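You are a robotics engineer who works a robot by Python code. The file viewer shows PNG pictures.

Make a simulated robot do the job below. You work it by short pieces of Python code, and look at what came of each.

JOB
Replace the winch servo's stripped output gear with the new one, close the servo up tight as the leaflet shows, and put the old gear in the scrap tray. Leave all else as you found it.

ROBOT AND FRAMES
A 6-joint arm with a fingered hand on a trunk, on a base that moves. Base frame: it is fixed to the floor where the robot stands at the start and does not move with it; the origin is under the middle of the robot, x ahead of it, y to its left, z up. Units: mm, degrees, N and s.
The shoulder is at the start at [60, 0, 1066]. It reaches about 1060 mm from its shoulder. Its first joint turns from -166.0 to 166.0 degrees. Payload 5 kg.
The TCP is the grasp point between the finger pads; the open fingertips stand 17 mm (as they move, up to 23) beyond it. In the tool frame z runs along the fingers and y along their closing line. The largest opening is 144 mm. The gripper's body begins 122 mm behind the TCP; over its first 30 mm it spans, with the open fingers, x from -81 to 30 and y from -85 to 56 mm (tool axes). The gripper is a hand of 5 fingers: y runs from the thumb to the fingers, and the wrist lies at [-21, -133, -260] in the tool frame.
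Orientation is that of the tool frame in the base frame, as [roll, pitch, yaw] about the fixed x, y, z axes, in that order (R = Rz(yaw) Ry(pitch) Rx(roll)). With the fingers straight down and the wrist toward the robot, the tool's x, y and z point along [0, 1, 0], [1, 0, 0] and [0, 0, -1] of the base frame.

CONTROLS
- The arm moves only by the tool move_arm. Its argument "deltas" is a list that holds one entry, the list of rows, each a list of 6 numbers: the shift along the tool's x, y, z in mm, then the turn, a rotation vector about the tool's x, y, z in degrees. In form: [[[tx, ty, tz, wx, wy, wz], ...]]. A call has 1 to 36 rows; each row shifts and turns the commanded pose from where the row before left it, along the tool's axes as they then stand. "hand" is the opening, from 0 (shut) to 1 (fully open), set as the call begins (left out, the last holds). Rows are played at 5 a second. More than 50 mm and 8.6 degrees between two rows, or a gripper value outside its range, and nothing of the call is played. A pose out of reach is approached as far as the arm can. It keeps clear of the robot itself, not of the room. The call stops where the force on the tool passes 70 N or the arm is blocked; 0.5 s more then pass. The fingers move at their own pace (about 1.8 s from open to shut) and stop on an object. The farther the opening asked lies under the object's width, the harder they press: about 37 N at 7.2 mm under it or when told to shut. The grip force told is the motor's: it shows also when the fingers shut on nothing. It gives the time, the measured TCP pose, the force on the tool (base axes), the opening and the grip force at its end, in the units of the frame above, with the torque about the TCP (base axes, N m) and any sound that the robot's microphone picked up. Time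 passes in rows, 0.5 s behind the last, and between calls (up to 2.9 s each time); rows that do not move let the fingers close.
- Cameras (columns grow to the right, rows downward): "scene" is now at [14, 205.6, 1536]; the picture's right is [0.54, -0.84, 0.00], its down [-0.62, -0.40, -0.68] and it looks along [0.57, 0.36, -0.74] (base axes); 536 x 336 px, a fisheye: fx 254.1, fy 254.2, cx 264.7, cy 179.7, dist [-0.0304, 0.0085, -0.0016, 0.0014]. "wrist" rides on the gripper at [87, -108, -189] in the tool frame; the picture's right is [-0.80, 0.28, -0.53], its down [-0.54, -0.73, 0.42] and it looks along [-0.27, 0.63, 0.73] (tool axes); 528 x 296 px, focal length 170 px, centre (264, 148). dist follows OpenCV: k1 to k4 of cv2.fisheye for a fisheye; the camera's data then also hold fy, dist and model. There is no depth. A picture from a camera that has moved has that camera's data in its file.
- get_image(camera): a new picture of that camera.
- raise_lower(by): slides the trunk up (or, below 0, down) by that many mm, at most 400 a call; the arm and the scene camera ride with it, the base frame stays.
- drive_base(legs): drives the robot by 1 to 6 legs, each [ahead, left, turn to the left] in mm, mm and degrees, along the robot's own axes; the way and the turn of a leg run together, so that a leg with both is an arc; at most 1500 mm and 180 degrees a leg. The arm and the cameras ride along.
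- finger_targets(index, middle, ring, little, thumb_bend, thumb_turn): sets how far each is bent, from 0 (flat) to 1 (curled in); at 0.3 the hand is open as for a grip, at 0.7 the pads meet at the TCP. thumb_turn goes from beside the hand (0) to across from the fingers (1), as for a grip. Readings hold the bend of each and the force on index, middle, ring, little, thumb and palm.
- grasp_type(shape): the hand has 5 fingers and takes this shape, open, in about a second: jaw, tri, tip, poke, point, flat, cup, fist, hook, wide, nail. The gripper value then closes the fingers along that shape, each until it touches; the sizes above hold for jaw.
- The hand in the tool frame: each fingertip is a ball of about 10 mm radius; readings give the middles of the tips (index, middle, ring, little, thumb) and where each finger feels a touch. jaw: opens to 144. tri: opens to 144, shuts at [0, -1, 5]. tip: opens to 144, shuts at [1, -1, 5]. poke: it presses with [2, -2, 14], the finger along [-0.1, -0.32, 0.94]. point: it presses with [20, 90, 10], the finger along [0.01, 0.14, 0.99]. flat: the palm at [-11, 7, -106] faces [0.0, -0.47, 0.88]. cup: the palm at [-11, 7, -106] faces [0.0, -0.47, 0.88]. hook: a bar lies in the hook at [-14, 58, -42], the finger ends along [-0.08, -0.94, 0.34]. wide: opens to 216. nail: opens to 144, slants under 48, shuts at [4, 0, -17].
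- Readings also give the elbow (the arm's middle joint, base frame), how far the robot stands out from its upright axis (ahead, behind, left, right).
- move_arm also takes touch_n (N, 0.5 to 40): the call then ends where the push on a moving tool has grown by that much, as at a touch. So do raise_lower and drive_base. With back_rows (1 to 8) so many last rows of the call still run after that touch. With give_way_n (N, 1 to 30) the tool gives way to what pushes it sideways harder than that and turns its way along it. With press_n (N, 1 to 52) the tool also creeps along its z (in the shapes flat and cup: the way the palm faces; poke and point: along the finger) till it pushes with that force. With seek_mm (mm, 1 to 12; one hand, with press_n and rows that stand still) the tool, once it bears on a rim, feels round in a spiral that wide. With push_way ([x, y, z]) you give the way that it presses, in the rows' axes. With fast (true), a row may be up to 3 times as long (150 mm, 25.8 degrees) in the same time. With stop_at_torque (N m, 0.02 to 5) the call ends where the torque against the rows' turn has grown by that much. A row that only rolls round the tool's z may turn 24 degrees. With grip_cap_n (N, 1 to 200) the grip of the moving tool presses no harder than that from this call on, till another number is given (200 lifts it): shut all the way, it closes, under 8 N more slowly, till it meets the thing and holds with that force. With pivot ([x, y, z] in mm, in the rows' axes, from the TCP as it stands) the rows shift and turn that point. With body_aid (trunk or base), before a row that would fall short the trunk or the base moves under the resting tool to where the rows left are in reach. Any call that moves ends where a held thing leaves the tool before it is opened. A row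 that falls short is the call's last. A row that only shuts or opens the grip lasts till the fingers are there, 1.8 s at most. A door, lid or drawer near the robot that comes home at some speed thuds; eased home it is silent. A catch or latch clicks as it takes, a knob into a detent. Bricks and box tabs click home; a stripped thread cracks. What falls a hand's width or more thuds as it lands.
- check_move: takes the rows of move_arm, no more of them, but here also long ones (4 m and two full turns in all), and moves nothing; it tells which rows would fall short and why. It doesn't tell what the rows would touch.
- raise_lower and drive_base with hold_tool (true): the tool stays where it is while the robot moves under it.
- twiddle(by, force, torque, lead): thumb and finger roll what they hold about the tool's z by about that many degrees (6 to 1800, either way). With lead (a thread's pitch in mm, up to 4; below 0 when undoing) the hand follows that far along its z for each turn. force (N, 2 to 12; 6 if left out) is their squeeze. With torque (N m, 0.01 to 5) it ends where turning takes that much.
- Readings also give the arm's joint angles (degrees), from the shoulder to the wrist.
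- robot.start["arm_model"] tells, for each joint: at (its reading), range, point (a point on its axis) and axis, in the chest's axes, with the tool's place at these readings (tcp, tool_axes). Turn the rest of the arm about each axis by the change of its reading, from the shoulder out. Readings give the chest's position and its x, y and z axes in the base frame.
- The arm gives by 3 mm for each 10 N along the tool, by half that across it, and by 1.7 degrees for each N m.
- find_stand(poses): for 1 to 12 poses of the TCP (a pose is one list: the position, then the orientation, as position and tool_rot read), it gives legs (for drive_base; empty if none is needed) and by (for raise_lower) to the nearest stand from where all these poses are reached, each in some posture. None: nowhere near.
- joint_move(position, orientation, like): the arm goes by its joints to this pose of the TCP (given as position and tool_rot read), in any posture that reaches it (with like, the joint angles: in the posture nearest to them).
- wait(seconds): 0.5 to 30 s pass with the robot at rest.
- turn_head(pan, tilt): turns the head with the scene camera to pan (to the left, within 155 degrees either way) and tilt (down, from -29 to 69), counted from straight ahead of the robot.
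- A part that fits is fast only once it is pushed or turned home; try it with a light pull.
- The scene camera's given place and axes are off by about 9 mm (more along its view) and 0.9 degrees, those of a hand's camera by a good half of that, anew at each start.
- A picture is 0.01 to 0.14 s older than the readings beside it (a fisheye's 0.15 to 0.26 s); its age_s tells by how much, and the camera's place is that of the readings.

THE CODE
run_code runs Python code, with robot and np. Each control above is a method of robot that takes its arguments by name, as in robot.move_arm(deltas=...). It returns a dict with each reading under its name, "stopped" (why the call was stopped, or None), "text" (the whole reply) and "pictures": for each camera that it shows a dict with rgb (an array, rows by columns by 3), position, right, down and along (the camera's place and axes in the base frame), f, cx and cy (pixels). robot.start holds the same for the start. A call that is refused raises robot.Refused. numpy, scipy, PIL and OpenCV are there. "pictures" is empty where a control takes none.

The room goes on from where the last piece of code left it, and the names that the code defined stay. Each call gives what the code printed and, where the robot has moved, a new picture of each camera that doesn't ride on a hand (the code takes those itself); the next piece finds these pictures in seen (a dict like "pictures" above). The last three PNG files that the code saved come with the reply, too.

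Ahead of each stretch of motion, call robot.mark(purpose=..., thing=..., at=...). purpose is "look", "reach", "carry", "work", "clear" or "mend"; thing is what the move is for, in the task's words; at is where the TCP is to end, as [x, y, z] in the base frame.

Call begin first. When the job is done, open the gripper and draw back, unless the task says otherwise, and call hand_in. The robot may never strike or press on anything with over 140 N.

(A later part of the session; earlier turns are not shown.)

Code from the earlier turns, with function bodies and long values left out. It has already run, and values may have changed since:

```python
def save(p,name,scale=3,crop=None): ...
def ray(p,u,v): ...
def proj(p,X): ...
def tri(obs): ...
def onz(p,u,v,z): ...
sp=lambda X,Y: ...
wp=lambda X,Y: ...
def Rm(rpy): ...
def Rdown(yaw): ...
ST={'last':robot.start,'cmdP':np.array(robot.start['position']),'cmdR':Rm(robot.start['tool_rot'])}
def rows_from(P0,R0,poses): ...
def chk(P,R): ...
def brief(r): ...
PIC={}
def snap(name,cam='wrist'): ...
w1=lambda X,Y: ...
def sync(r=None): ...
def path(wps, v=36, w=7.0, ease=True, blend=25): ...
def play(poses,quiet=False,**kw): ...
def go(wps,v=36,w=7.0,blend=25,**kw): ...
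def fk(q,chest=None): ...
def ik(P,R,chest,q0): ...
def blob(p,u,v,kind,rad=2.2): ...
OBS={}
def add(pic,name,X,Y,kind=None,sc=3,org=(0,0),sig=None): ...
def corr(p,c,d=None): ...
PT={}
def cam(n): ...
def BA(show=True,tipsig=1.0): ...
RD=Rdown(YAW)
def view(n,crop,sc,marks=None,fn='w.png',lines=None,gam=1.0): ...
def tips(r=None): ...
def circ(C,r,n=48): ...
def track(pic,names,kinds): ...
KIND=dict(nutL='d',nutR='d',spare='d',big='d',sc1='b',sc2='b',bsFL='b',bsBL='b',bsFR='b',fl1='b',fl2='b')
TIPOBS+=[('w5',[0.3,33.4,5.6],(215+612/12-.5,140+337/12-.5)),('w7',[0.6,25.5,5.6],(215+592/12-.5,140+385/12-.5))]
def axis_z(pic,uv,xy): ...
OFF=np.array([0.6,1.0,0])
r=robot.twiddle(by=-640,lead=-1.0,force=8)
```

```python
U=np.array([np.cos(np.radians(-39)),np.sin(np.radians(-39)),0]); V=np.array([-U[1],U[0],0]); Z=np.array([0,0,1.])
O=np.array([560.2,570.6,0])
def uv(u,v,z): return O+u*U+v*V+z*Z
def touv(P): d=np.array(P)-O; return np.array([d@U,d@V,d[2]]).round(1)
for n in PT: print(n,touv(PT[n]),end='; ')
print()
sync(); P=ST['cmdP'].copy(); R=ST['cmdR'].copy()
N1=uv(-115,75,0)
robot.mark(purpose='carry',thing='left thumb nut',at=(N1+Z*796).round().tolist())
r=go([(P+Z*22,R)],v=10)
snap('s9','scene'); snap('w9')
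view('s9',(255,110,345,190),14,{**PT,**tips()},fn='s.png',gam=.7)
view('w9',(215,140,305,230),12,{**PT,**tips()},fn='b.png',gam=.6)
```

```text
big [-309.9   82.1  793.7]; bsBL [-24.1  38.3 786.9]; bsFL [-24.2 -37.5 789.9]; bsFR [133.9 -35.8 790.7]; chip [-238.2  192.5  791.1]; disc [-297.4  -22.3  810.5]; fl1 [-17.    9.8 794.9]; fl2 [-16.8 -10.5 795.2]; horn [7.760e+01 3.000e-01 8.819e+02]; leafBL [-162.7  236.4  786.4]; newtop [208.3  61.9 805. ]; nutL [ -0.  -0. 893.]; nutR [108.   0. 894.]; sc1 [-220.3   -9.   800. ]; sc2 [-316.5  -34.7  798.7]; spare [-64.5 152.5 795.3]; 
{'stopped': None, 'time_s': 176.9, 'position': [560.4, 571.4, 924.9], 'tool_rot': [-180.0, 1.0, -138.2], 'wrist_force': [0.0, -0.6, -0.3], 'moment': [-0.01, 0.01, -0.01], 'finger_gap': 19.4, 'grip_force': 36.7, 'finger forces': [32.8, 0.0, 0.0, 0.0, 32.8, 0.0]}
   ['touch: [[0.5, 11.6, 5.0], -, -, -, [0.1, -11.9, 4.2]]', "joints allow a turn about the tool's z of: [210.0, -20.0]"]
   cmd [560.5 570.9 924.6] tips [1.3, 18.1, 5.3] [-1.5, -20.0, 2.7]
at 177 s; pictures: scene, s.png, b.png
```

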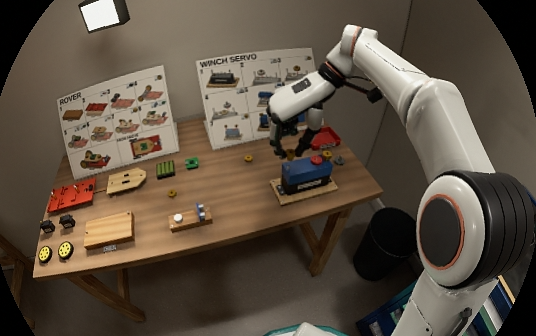

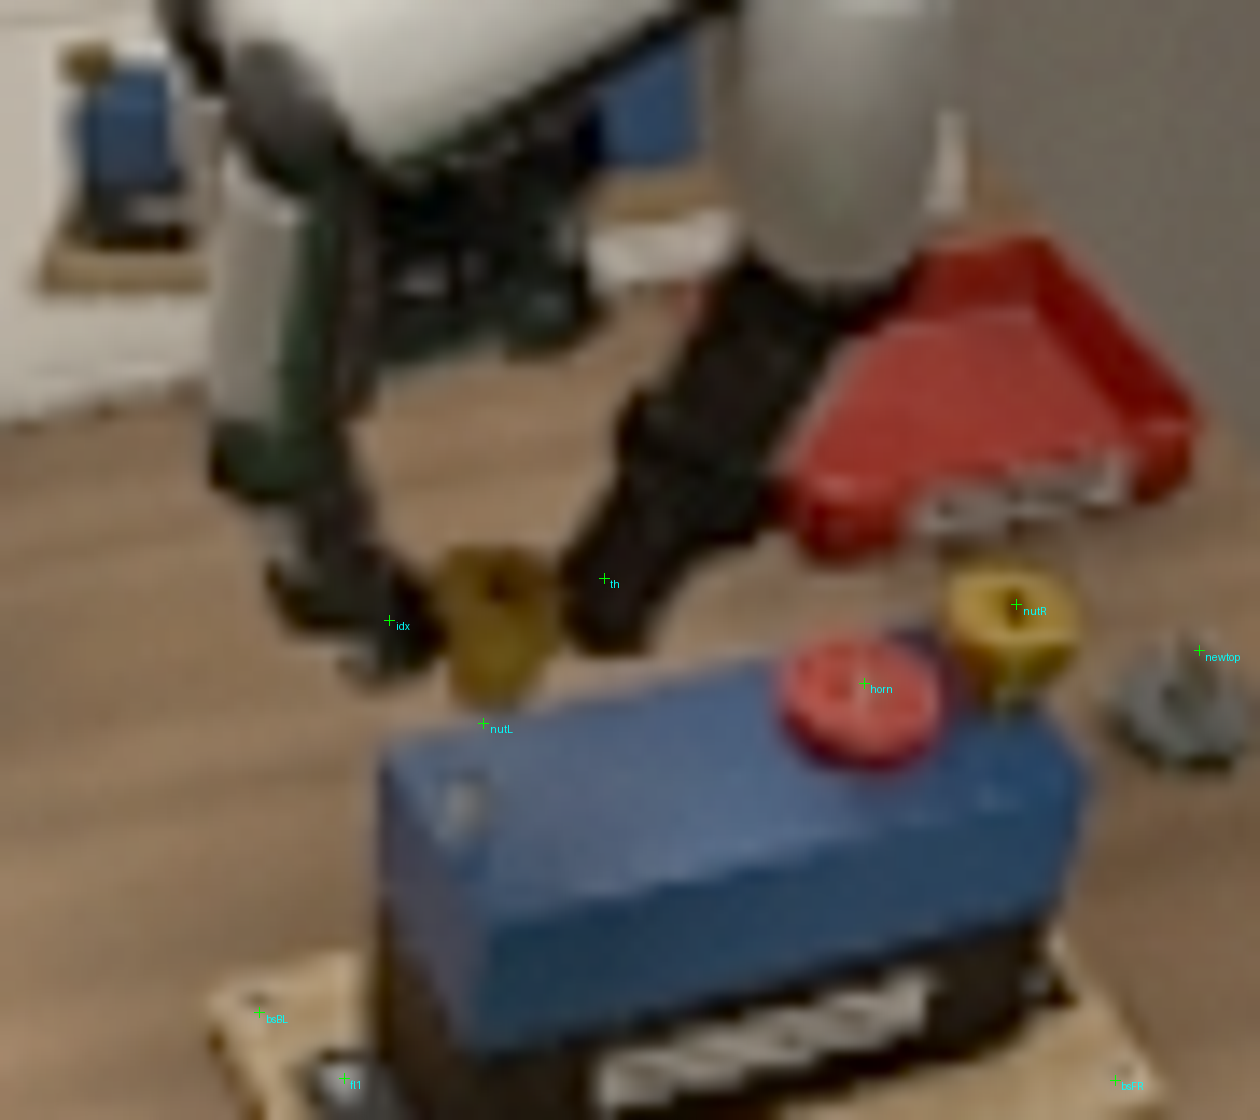

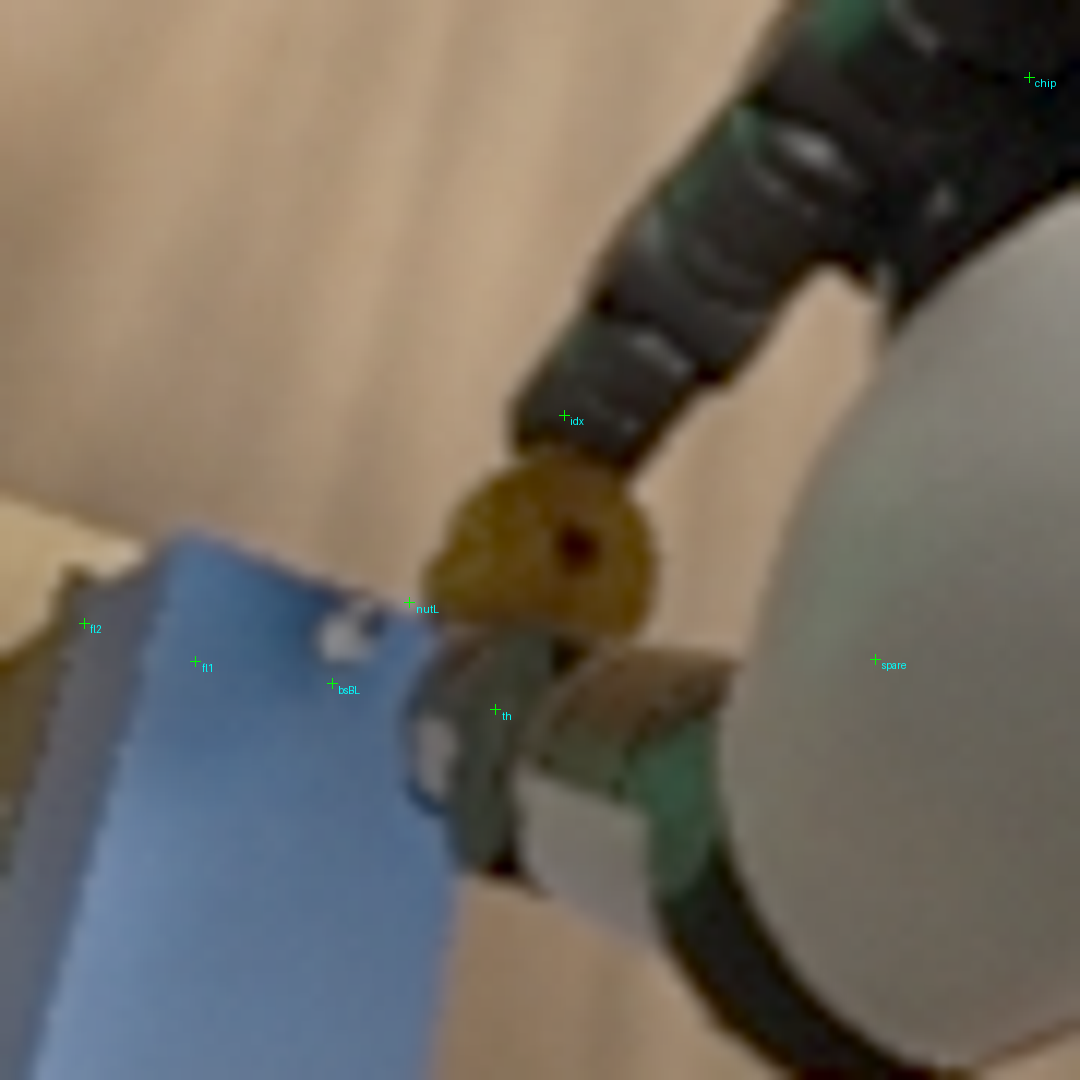

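```python
r=go([(uv(-60,40,925),Rdown(185)),(N1+Z*870,RD),(N1+Z*818,RD)],w=8.0,grip_cap_n=15)
snap('w10')
r=go([(N1+Z*792,RD)],v=2.5,touch_n=2.5)
snap('w11')
view('w11',(215,140,305,230),12,{**PT,**tips()},fn='b.png',gam=.6)
```

```text
{'stopped': None, 'time_s': 180.0, 'position': [517.1, 703.9, 819.0], 'tool_rot': [179.8, -0.2, 141.8], 'wrist_force': [0.0, 0.4, -0.1], 'moment': [-0.01, 0.02, -0.01], 'finger_gap': 19.2, 'grip_force': 15.0, 'finger forces': [12.8, 0.1, 0.1, 0.0, 12.8, 0.0]}
   ['touch: [[0.8, 12.1, 4.5], -, -, -, [0.9, -12.3, 3.8]]', "joints allow a turn about the tool's z of: [120.0, -120.0]"]
   cmd [518.  701.3 818. ] tips [1.7, 18.5, 5.2] [0.7, -19.1, 4.2]
{'stopped': "stopped in row 10: the force on the tool changed by as much as was asked; the commanded pose now lies on the row's line, as far along as the tool got", 'time_s': 182.4, 'position': [516.9, 701.8, 802.3], 'tool_rot': [179.7, -0.2, 141.8], 'wrist_force': [0.3, 0.4, 1.4], 'moment': [0.04, -0.03, -0.03], 'finger_gap': 20.0, 'grip_force': 14.8, 'finger forces': [13.7, 0.1, 0.0, 0.0, 13.5, 0.0]}
   ['touch: [[0.6, 11.9, 4.4], -, -, -, [1.1, -12.3, 4.3]]', "joints allow a turn about the tool's z of: [130.0, 0.0]", "stopped in row 10: the force on the tool changed by as much as was asked; the commanded pose now lies on the row's line, as far along as the tool got"]
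   cmd [516.9 701.8 802.3] tips [0.7, 18.5, 5.7] [0.7, -19.1, 4.2]
at 182 s; pictures: scene, b.png
```

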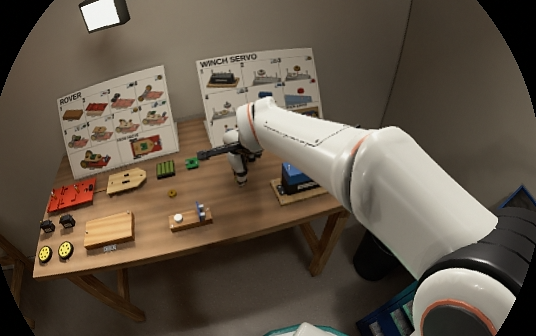

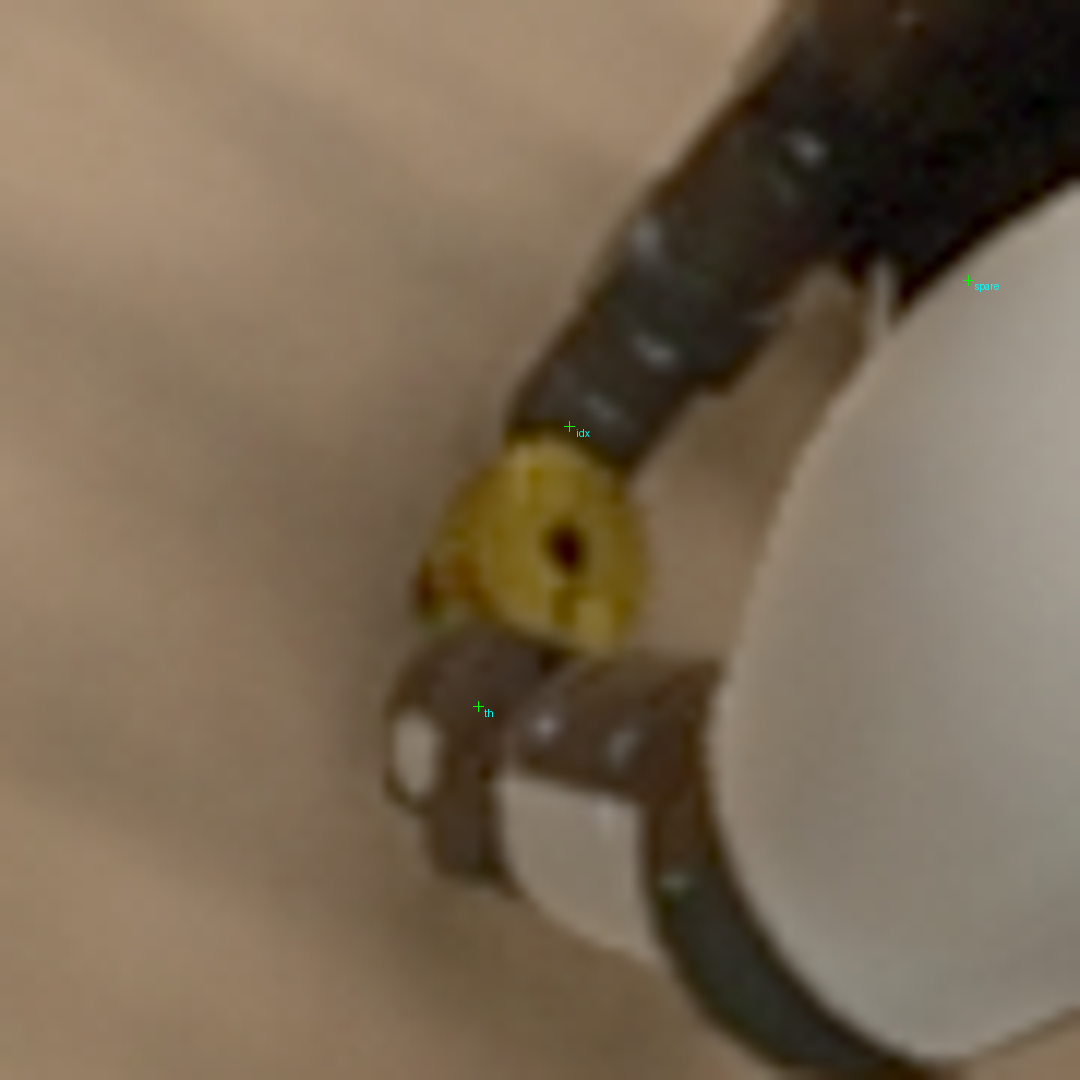

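```python
def play(poses,quiet=False,**kw):
    P0,R0=ST['cmdP'].copy(),ST['cmdR'].copy()
    rows=rows_from(P0,R0,poses)
    r=robot.move_arm(deltas=[rows],**kw); ST['last']=r
    if r['stopped'] and "on the row's line" in r['stopped']:
        import re
        k=int(re.search(r'row (\d+)',r['stopped']).group(1)); a=([(P0,R0)]+list(poses))[k-1]; b=poses[k-1]
        d=np.array(b[0])-a[0]; n=np.linalg.norm(d)
        ST['cmdP']=a[0]+(d/n*np.dot(np.array(r['position'])-a[0],d/n) if n>1e-6 else 0); ST['cmdR']=b[1]
    elif r['stopped'] or 'press_n' in kw or 'give_way_n' in kw: sync(r)
    else: ST['cmdP'],ST['cmdR']=np.array(poses[-1][0],float),poses[-1][1]
    if not quiet: brief(r); print('   cmd',ST['cmdP'].round(1),'tips',r['fingertips'][0],r['fingertips'][4])
    return r
def hold(n): return [(ST['cmdP'].copy(),ST['cmdR'].copy())]*n
ST['cmdP']=np.array([518.,701.3,802.3]); ST['cmdR']=RD
NUT1=dict(meas=np.array([516.9,701.8,802.3]),cmd=ST['cmdP'].copy())
robot.mark(purpose='clear',thing='left thumb nut',at=(N1+Z*835).round().tolist())
r=play(hold(2)+path([(N1+Z*835,RD)],v=20),hand=0.34)
snap('w12')
H=PT['horn']*[1,1,0]
robot.mark(purpose='reach',thing='horn',at=(H+Z*915).round().tolist())
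r=go([(uv(-95,65,925),RD),(uv(50,8,930),RD),(H+Z*918,RD)])
snap('w13'); snap('s13','scene')
view('w12',(195,140,305,240),10,{**PT,**tips()},fn='a.png',gam=.7)
view('w13',(205,140,305,240),13,{**PT,**tips()},fn='b.png',gam=.7,lines=[circ(PT['horn'],15.5)])
view('s13',(265,125,355,200),14,{**PT,**tips()},fn='s.png',gam=.7)
```

```text
{'stopped': None, 'time_s': 185.0, 'position': [516.4, 700.6, 834.8], 'tool_rot': [179.7, -0.2, 141.8], 'wrist_force': [0.2, -0.2, -0.3], 'moment': [-0.01, -0.02, -0.01], 'finger_gap': 50.0, 'grip_force': 0.0, 'finger forces': [0.0, 0.1, 0.0, 0.1, 0.0, 0.1]}
   ["joints allow a turn about the tool's z of: [120.0, -110.0]"]
   cmd [518.  701.3 835. ] tips [0.1, 35.1, 5.5] [0.2, -36.4, 2.9]
{'stopped': None, 'time_s': 187.3, 'position': [619.7, 521.1, 915.9], 'tool_rot': [179.6, -0.4, 141.8], 'wrist_force': [-0.4, -0.4, -0.5], 'moment': [-0.03, 0.0, 0.0], 'finger_gap': 50.2, 'grip_force': 0.1, 'finger forces': [0.1, 0.0, 0.1, 0.0, 0.1, 0.0]}
   ["joints allow a turn about the tool's z of: [140.0, -90.0]"]
   cmd [620.7 521.9 918. ] tips [0.1, 35.1, 5.5] [0.2, -36.4, 2.9]
at 187 s; pictures: scene, a.png, b.png, s.png
```

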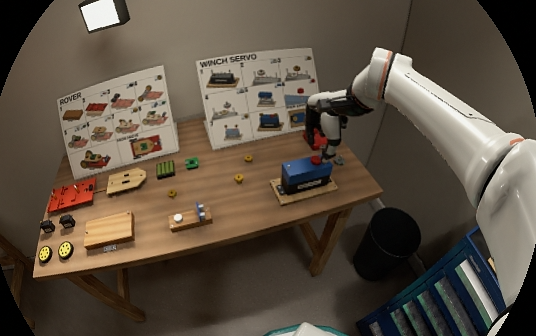

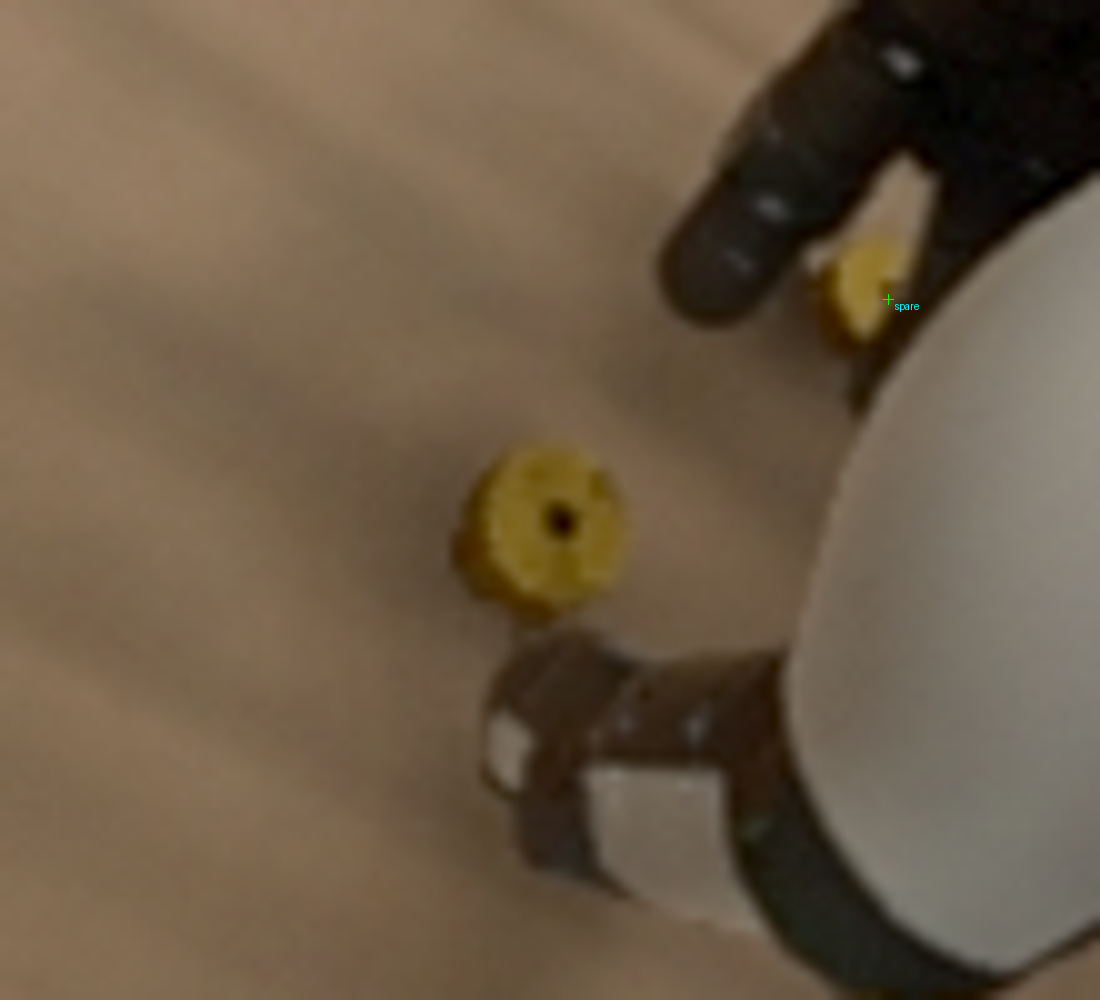

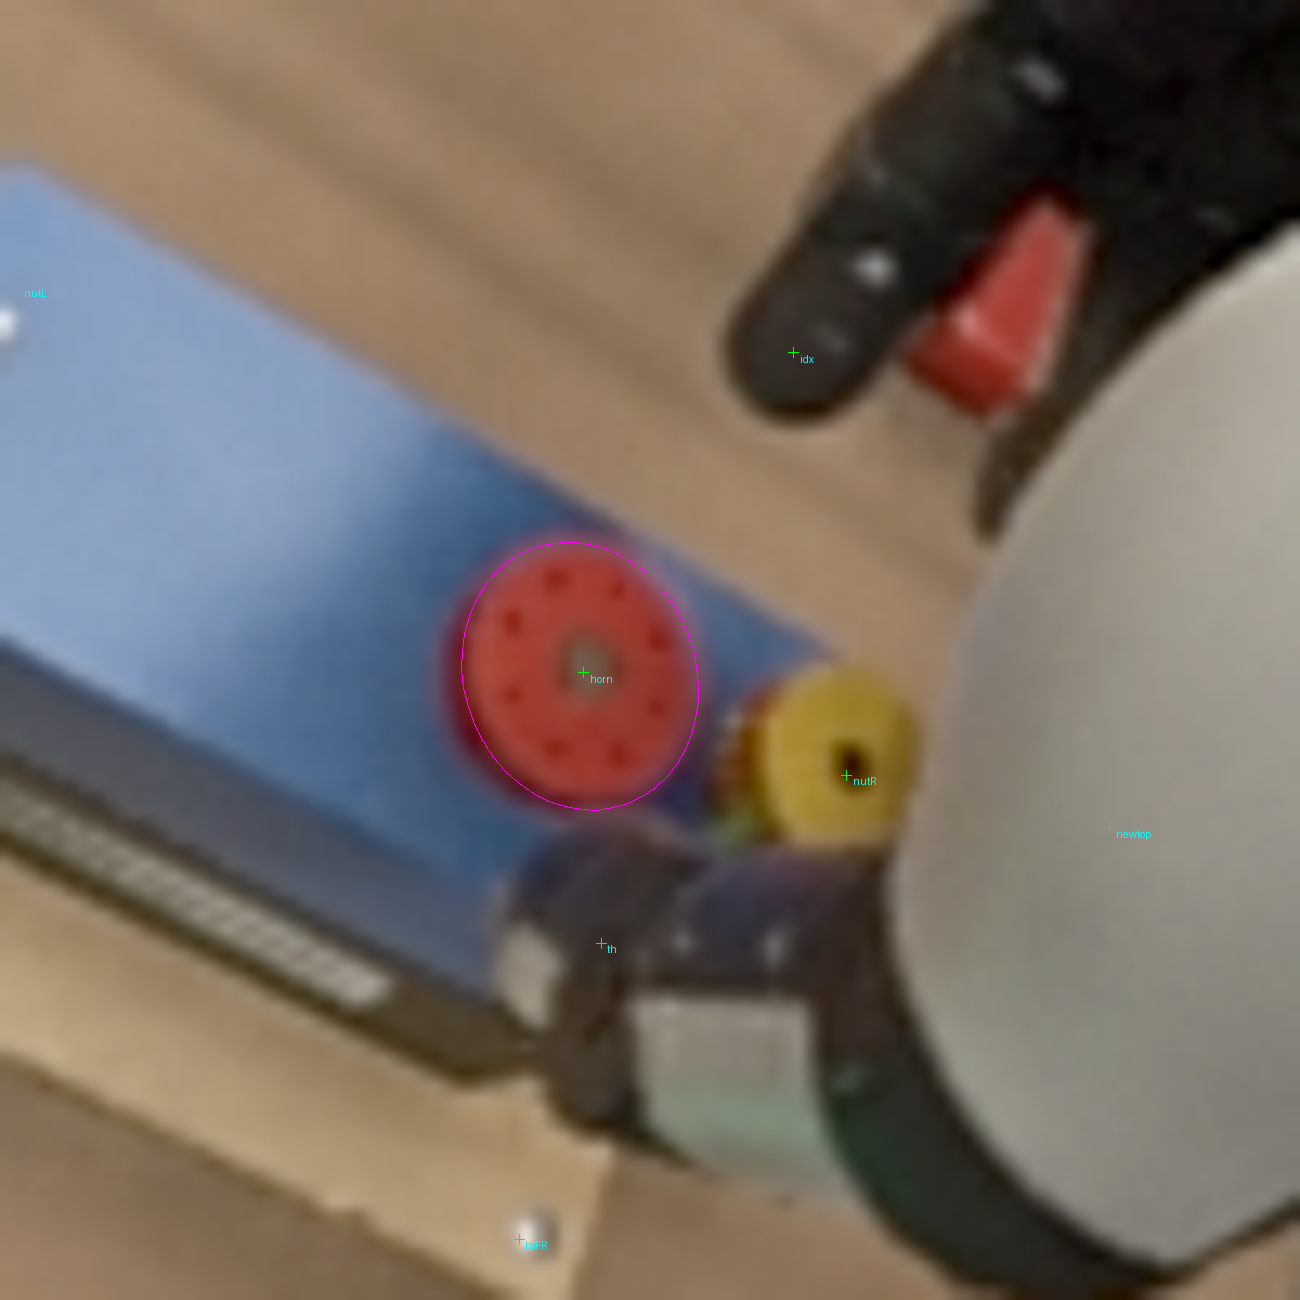

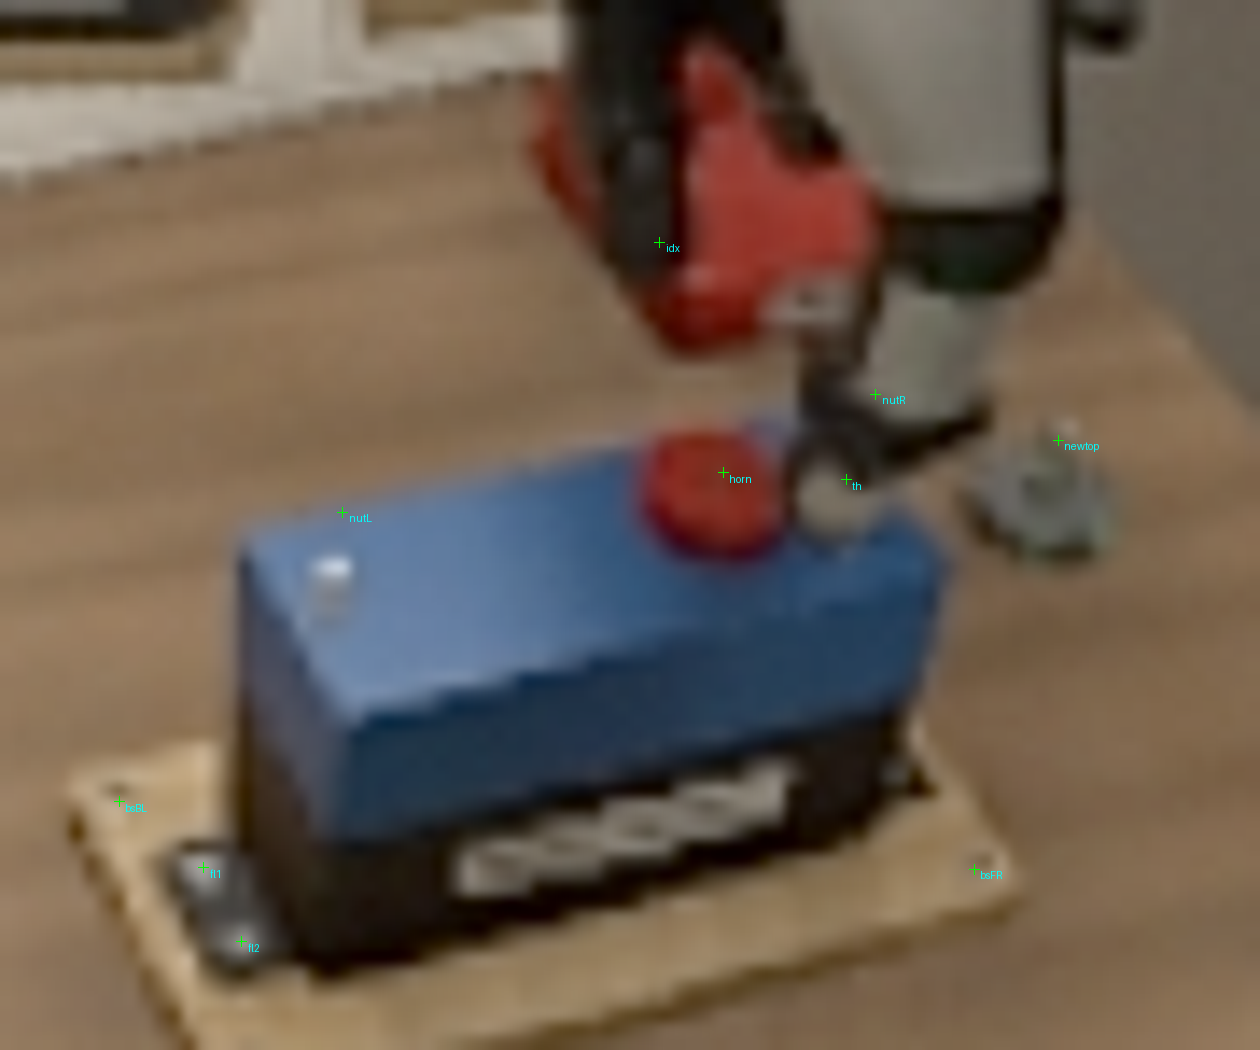

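```python
add('w13','horn',585,666,None,13,(205,140),.3); add('w13','nutR',851,765,'d',13,(205,140)); add('w13','bsFR',526,1236,'b',13,(205,140))
track('w13',['spare','bsFL','bsBL'],KIND)
add('w12','nut1',562,521,'d',10,(195,140)); add('w11','nut1',567,546,'d',12,(215,140))
add('w13','studL',0,324,'b',13,(205,140)); add('s13','studL',333,568,'b',14,(265,125)); add('w9','studL',345,640,'b',12,(215,140))
add('s13','cBL',243,538,None,14,(265,125)); add('s13','cFL',350,722,None,14,(265,125)); add('w13','cBL',18,158,None,13,(205,140)); add('w9','cFL',188,530,None,12,(215,140)); add('w7','cFL',272,494,None,12,(215,140)); add('w5','cBL',472,398,None,12,(215,140))
BA(tipsig=1.5)
for n in ['cBL','cFL','studL','horn','nutR','nutL']: print(n,touv(PT[n]))
def box(u0,u1,v0,v1,z): return [uv(u0,v0,z),uv(u1,v0,z),uv(u1,v1,z),uv(u0,v1,z),uv(u0,v0,z)]
L=[box(-8,116,-23,23,872),box(-8,116,-23,23,835),box(-8,116,-23,23,788)]
view('w13',(150,120,290,250),10,{**PT},fn='b.png',gam=.7,lines=L)
view('w7',(170,160,290,296),10,{**PT},fn='a.png',gam=.7,lines=L)
```

```text
spare 0.26 -0.14 | bsFL 0.5 -0.14 | bsBL -0.28 -0.18 | 
cost 57.6 n 371 w [ 3.4  -2.03 -3.09 -0.11  0.22  0.1 ] [1.08 1.05 1.58 0.14 0.12 0.17] s [ 5.77 -0.33  6.47  0.79  0.54 -0.33] drift [ 3.16  2.17 -0.02]
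big [370.7 829.  793.8] [1. 1. 2.]
bsBL [565.1 615.2 787.8] [0.8 0.6 2.3]
bsFL [518.2 556.4 789.7] [0.5 0.5 2. ]
bsFR [642.3 458.4 790.9] [1.  0.8 2.4]
cBL [571.9 595.8 866.2] [1.6 1.2 3.3]
cFL [539.5 557.2 867.3] [0.7 1.5 2.9]
chip [495.8 870.  791.3] [1.7 2.  3.2]
disc [314.8 739.9 810.4] [1.  1.1 2.2]
fl1 [553.2 588.7 795.1] [0.8 0.5 2.3]
fl2 [540.7 572.7 795.4] [0.8 0.5 2.3]
horn [621.2 522.  881.7] [0.9 0.6 2.2]
leafBL [582.3 856.7 786.5] [2.4 2.3 3.6]
newtop [761.5 487.7 805.4] [10.5  2.3 10.1]
nut1 [527.5 702.6 790.2] [ 6.7  1.6 10.4]
nutL [560.3 570.3 893.1] [0.9 0.5 2.1]
nutR [644.7 502.7 894.2] [0.8 0.6 2. ]
sc1 [383.2 701.8 800. ] [0.7 0.8 1.9]
sc2 [292.1 742.2 798.6] [1. 1. 2.]
spare [606.1 729.8 795.2] [1.  0.9 2.2]
studL [561.9 571.5 876.2] [0.6 0.9 2.4]
  res s4 nutL [1.  0.2]
  res w7 big [ 1.  -0.2]
  res w9 studL [ 1.4 -0.1]
  res w9 cFL [-1.4  0.2]
tip w2 [ 0.7 -0.8]
tip w4 [-0.9 -1.3]
tip s4 [-1.5 -1. ]
tip w5 [-1.1 -0.5]
tip w7 [ 0.6 -0.9]
cBL [ -6.8  27.  866.2]
cFL [ -7.6 -23.5 867.3]
studL [8.000e-01 1.800e+00 8.762e+02]
horn [7.800e+01 7.000e-01 8.817e+02]
nutR [1.084e+02 4.000e-01 8.942e+02]
nutL [ 3.000e-01 -2.000e-01  8.931e+02]
at 187 s; pictures: b.png, a.png
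```

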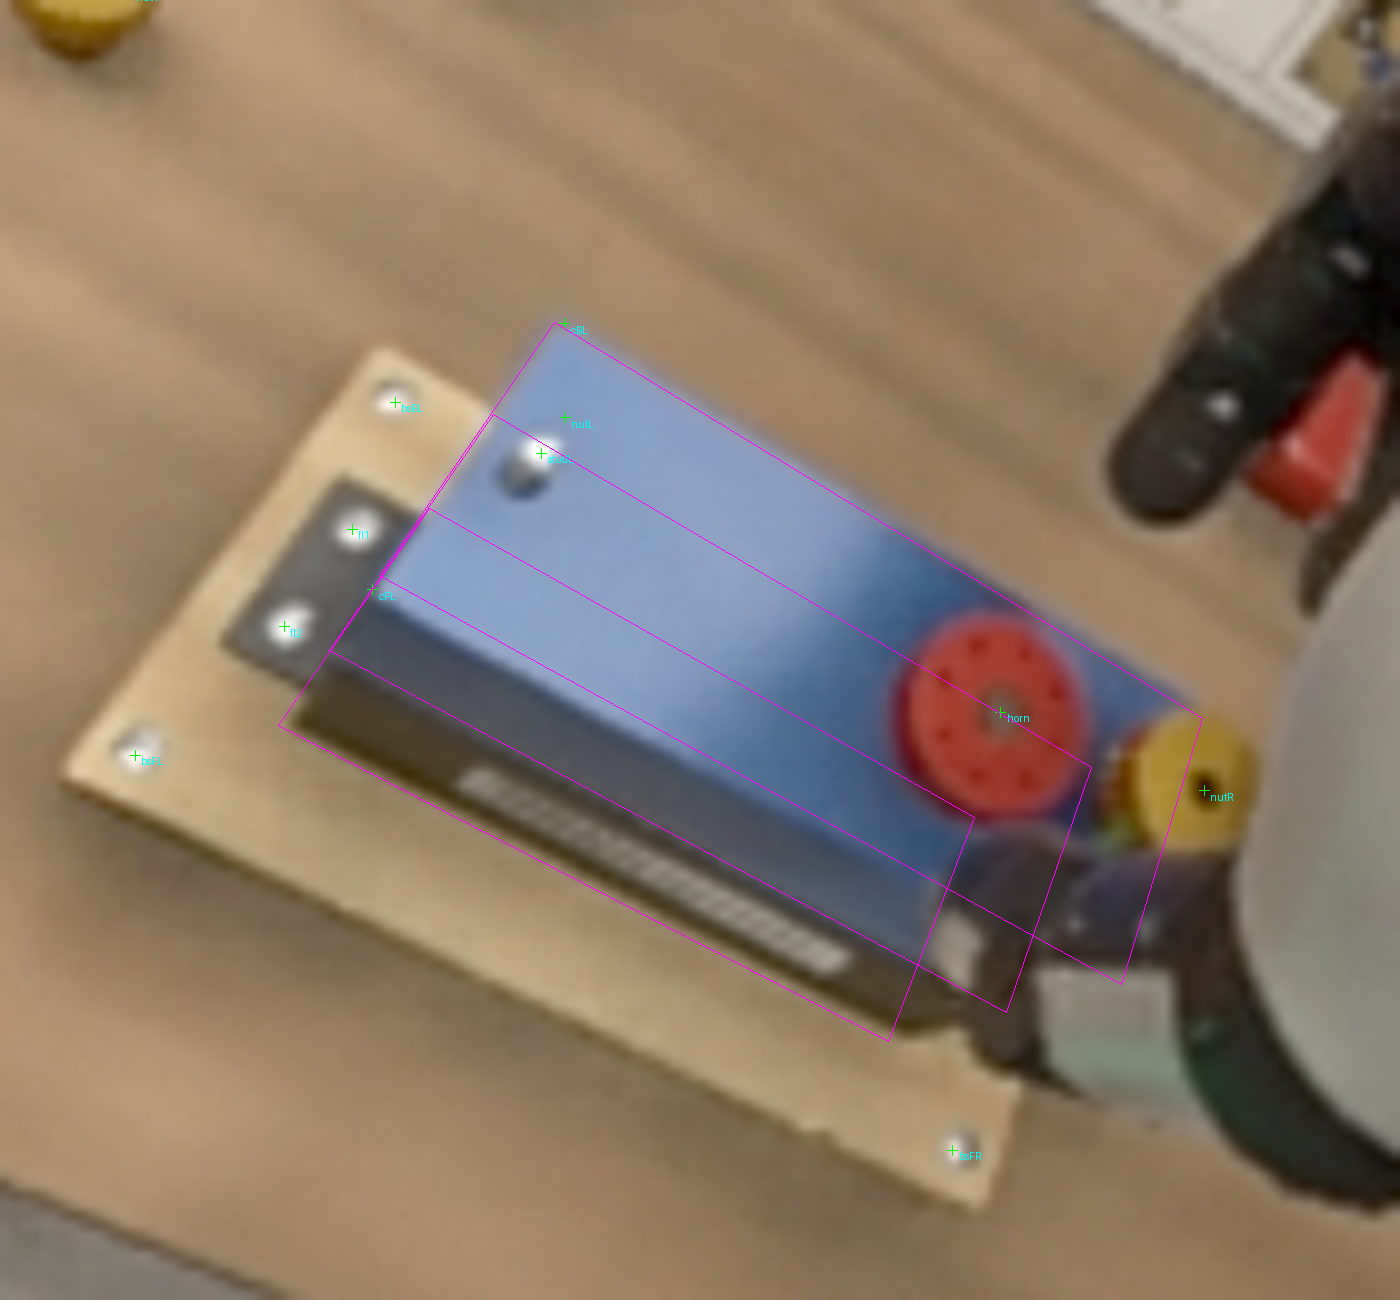

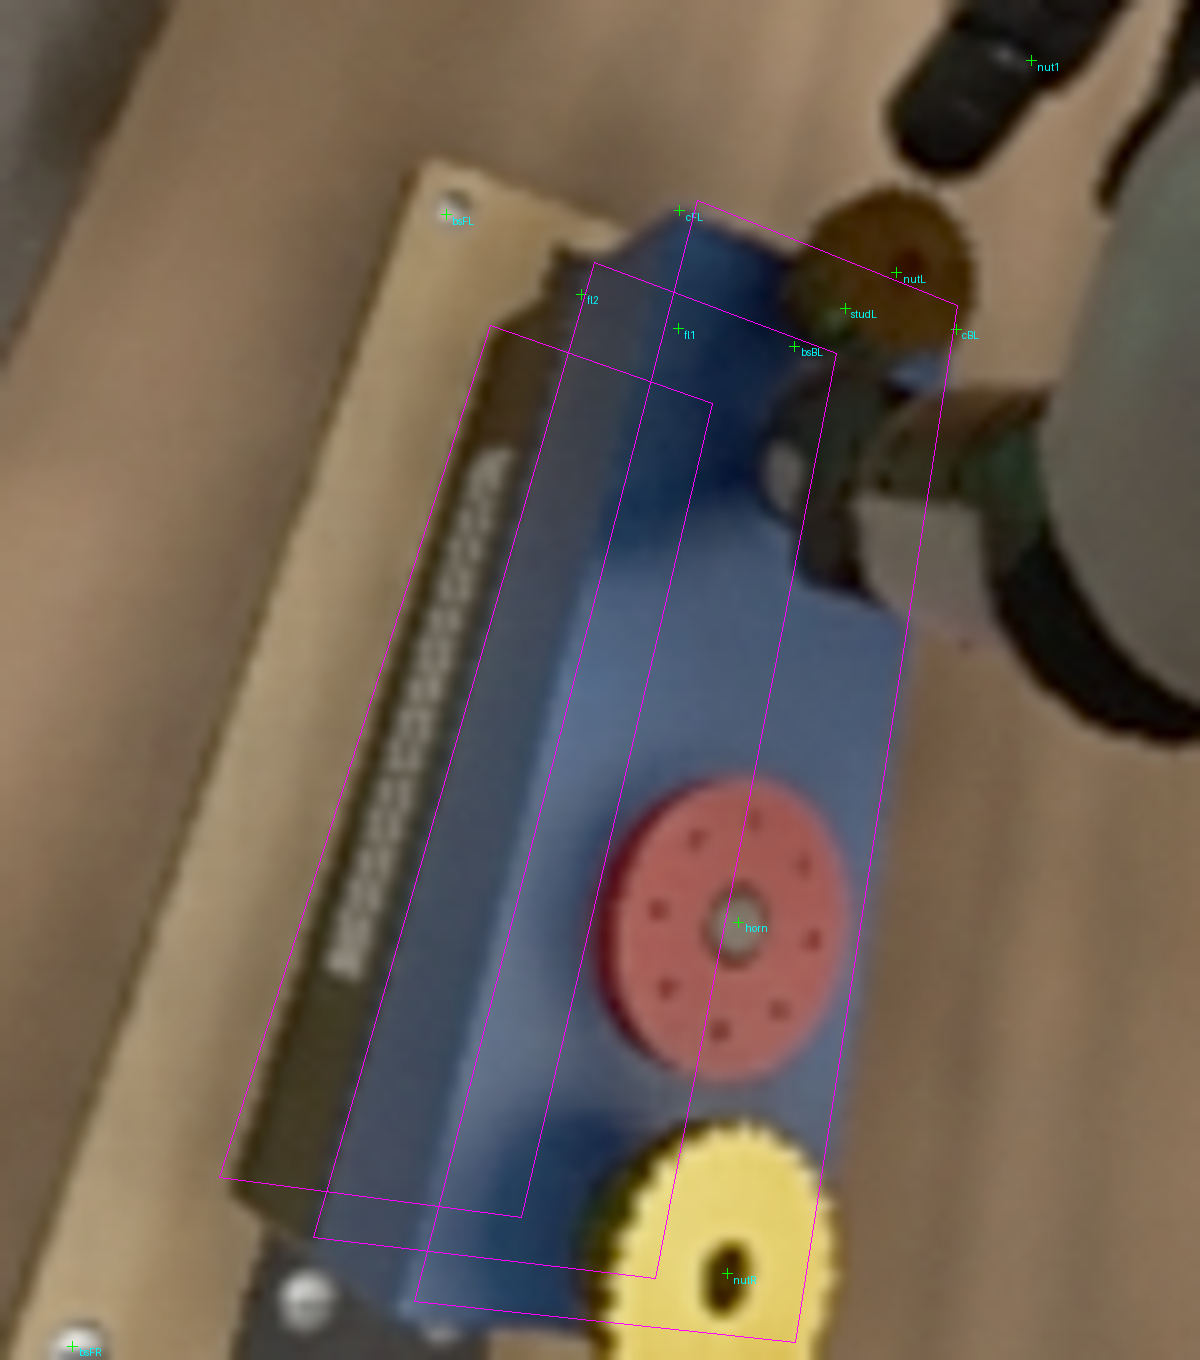

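```python
H=uv(78,0.3,0)
robot.mark(purpose='reach',thing='horn',at=(H+Z*884).round().tolist())
OFF=np.array([0.9,0.7,0])
r=go([(H+OFF+Z*884.5,RD)],v=12,hand=0.3,touch_n=4)
snap('w14')
view('w14',(215,140,305,230),12,{**PT,**tips()},fn='a.png',gam=.7)
if not r['stopped']:
    r=play(hold(3),hand=0,grip_cap_n=20)
    snap('w15')
    view('w15',(215,140,305,230),12,{**PT,**tips()},fn='b.png',gam=.7)
```

```text
{'stopped': None, 'time_s': 189.2, 'position': [622.1, 522.8, 884.2], 'tool_rot': [179.7, -0.2, 141.6], 'wrist_force': [0.7, -0.3, 0.3], 'moment': [0.01, 0.01, -0.02], 'finger_gap': 42.9, 'grip_force': 0.0, 'finger forces': [0.0, 0.0, 0.1, 0.1, 0.3, 0.0]}
   ['touch: [-, -, -, -, [0.0, -26.3, 12.3]]', "joints allow a turn about the tool's z of: [140.0, -100.0]"]
   cmd [621.9 522.4 884.5] tips [-0.1, 32.9, 4.8] [0.4, -32.7, 3.4]
{'stopped': None, 'time_s': 190.7, 'position': [620.1, 522.7, 885.0], 'tool_rot': [179.7, -0.2, 141.6], 'wrist_force': [-1.3, -0.5, 3.4], 'moment': [-0.02, 0.03, -0.04], 'finger_gap': 33.0, 'grip_force': 11.4, 'finger forces': [5.4, 0.1, 0.0, 0.0, 7.4, 0.0]}
   ['mean force: [-0.66, -0.79, 1.64]', 'touch: [[-3.4, 21.1, 11.7], -, -, -, [-3.0, -22.8, 12.2]]', "joints allow a turn about the tool's z of: [140.0, -100.0]"]
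   cmd [621.9 522.4 884.5] tips [1.0, 24.3, 4.8] [1.4, -23.7, 4.4]
at 191 s; pictures: scene, a.png, b.png
```

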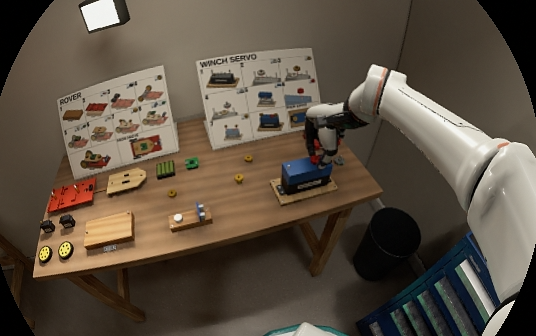

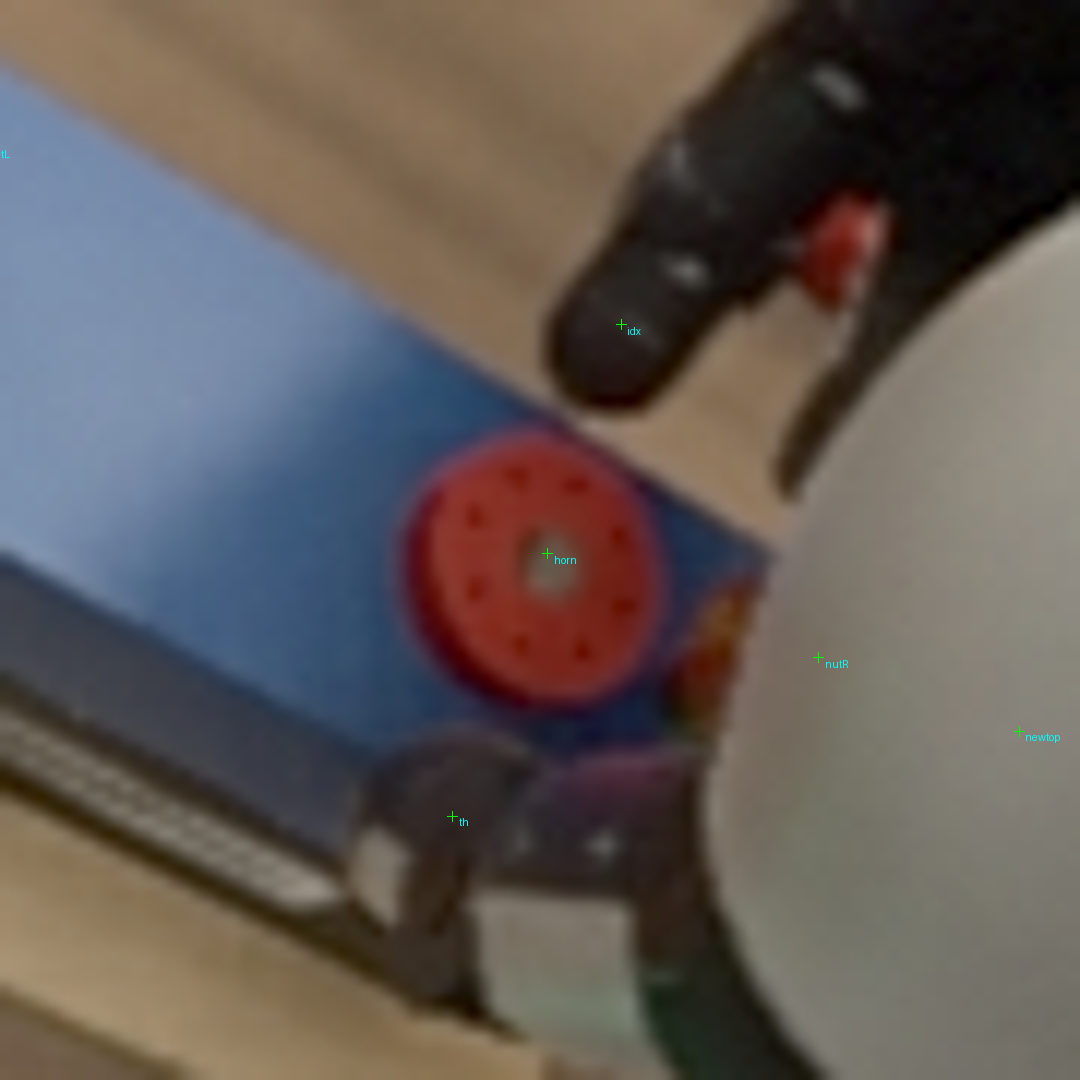

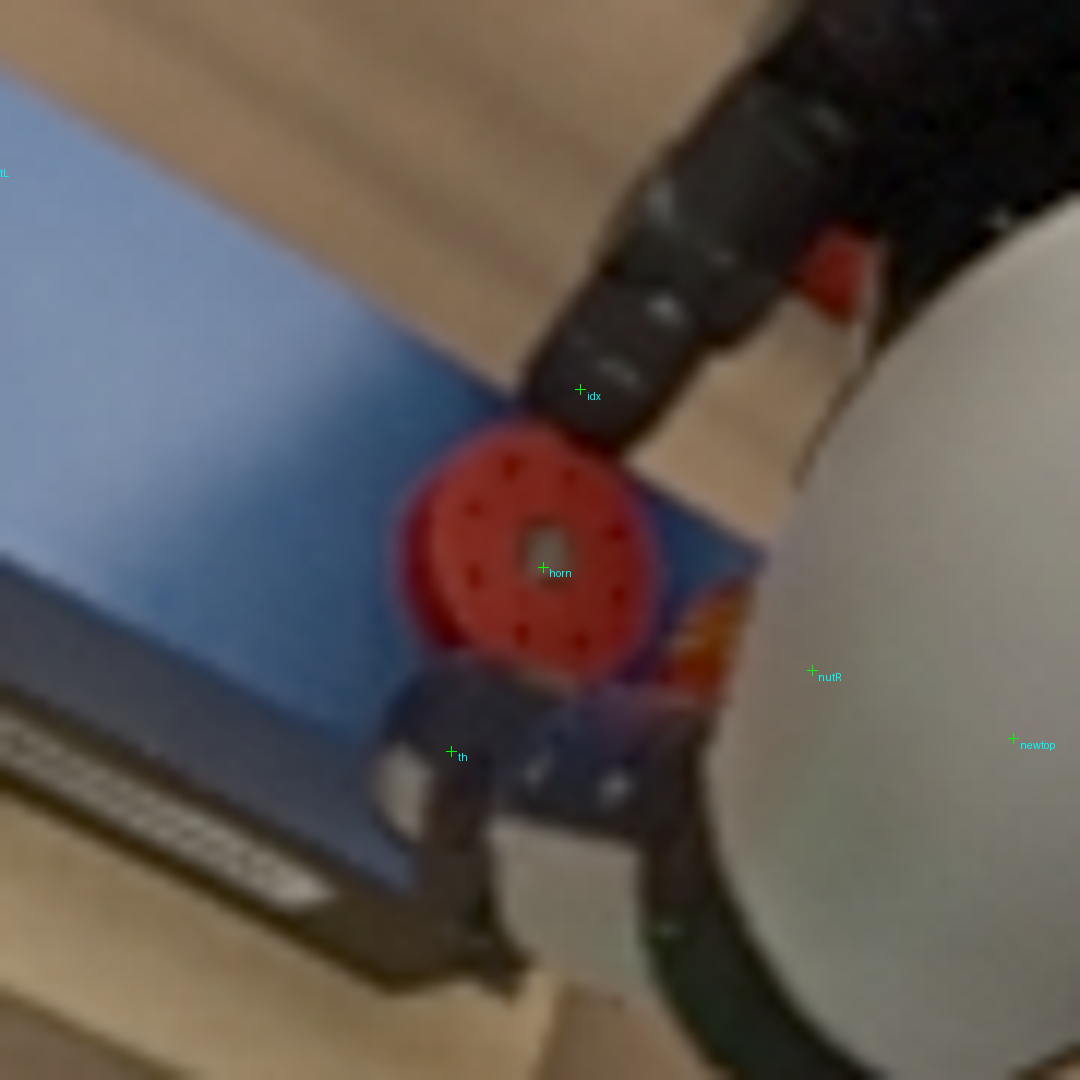

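```python
P=ST['cmdP']+Z*2
r=play([(P,RD),(P,RD),(P,RD)])
snap('w16')
view('w16',(215,140,305,230),12,{**PT,**tips()},fn='b.png',gam=.7)
```

```text
{'stopped': None, 'time_s': 191.8, 'position': [619.8, 522.5, 885.4], 'tool_rot': [179.7, -0.2, 141.7], 'wrist_force': [-2.2, 1.1, -0.4], 'moment': [0.04, 0.03, 0.02], 'finger_gap': 28.8, 'grip_force': 20.4, 'finger forces': [13.8, 0.0, 0.1, 0.1, 14.3, 0.0]}
   ['mean force: [-0.66, 0.22, 0.52]', 'touch: [[-5.2, 21.9, 13.0], -, -, -, [-5.5, -22.9, 13.1]]', "joints allow a turn about the tool's z of: [140.0, -100.0]"]
   cmd [621.9 522.4 886.5] tips [1.0, 24.3, 4.8] [1.4, -23.7, 4.4]
at 192 s; pictures: scene, b.png
```

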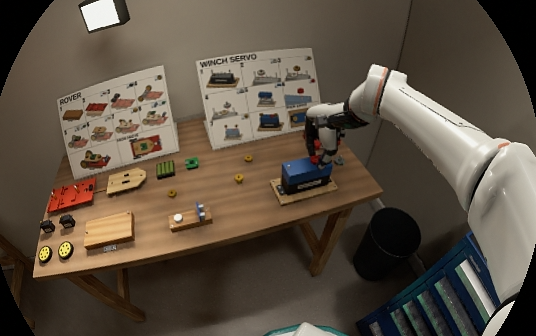

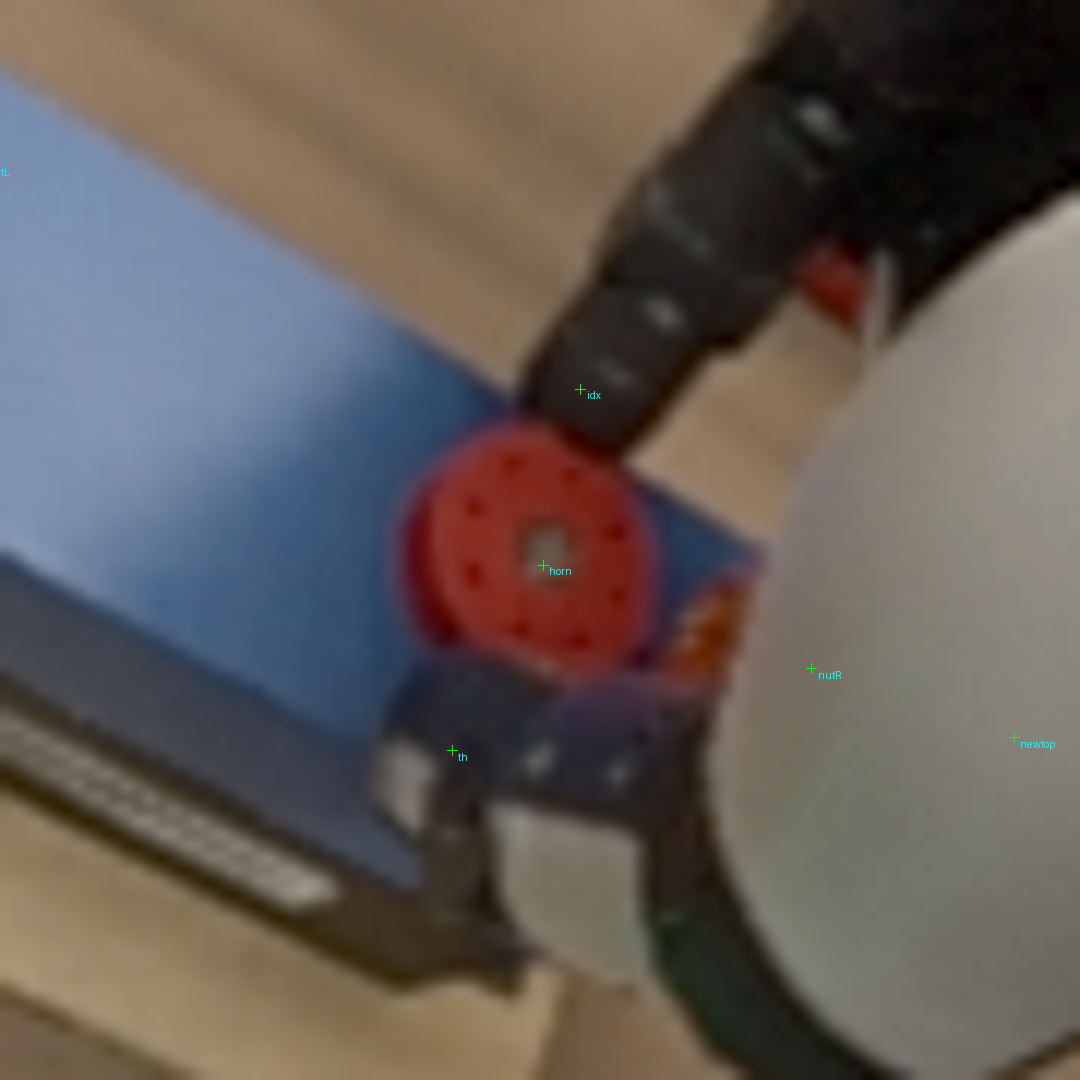

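```python
P=ST['cmdP']+Z*2
r=play([(P,RD),(P,RD),(P,RD)])
snap('w17')
view('w17',(215,140,305,230),12,{**PT,**tips()},fn='b.png',gam=.7)
```

```text
{'stopped': None, 'time_s': 192.5, 'position': [619.7, 522.5, 885.5], 'tool_rot': [179.7, -0.3, 141.7], 'wrist_force': [-0.3, 1.3, -4.5], 'moment': [0.05, 0.02, 0.05], 'finger_gap': 28.9, 'grip_force': 20.0, 'finger forces': [15.0, 0.1, 0.0, 0.0, 14.7, 0.1]}
   ['mean force: [-0.29, 1.0, -4.08]', 'touch: [[-4.7, 22.6, 13.0], -, -, -, [-5.4, -22.9, 12.9]]', "joints allow a turn about the tool's z of: [140.0, -100.0]"]
   cmd [621.9 522.4 888.5] tips [1.0, 24.3, 4.8] [1.0, -22.8, 4.7]
at 193 s; pictures: scene, b.png
```

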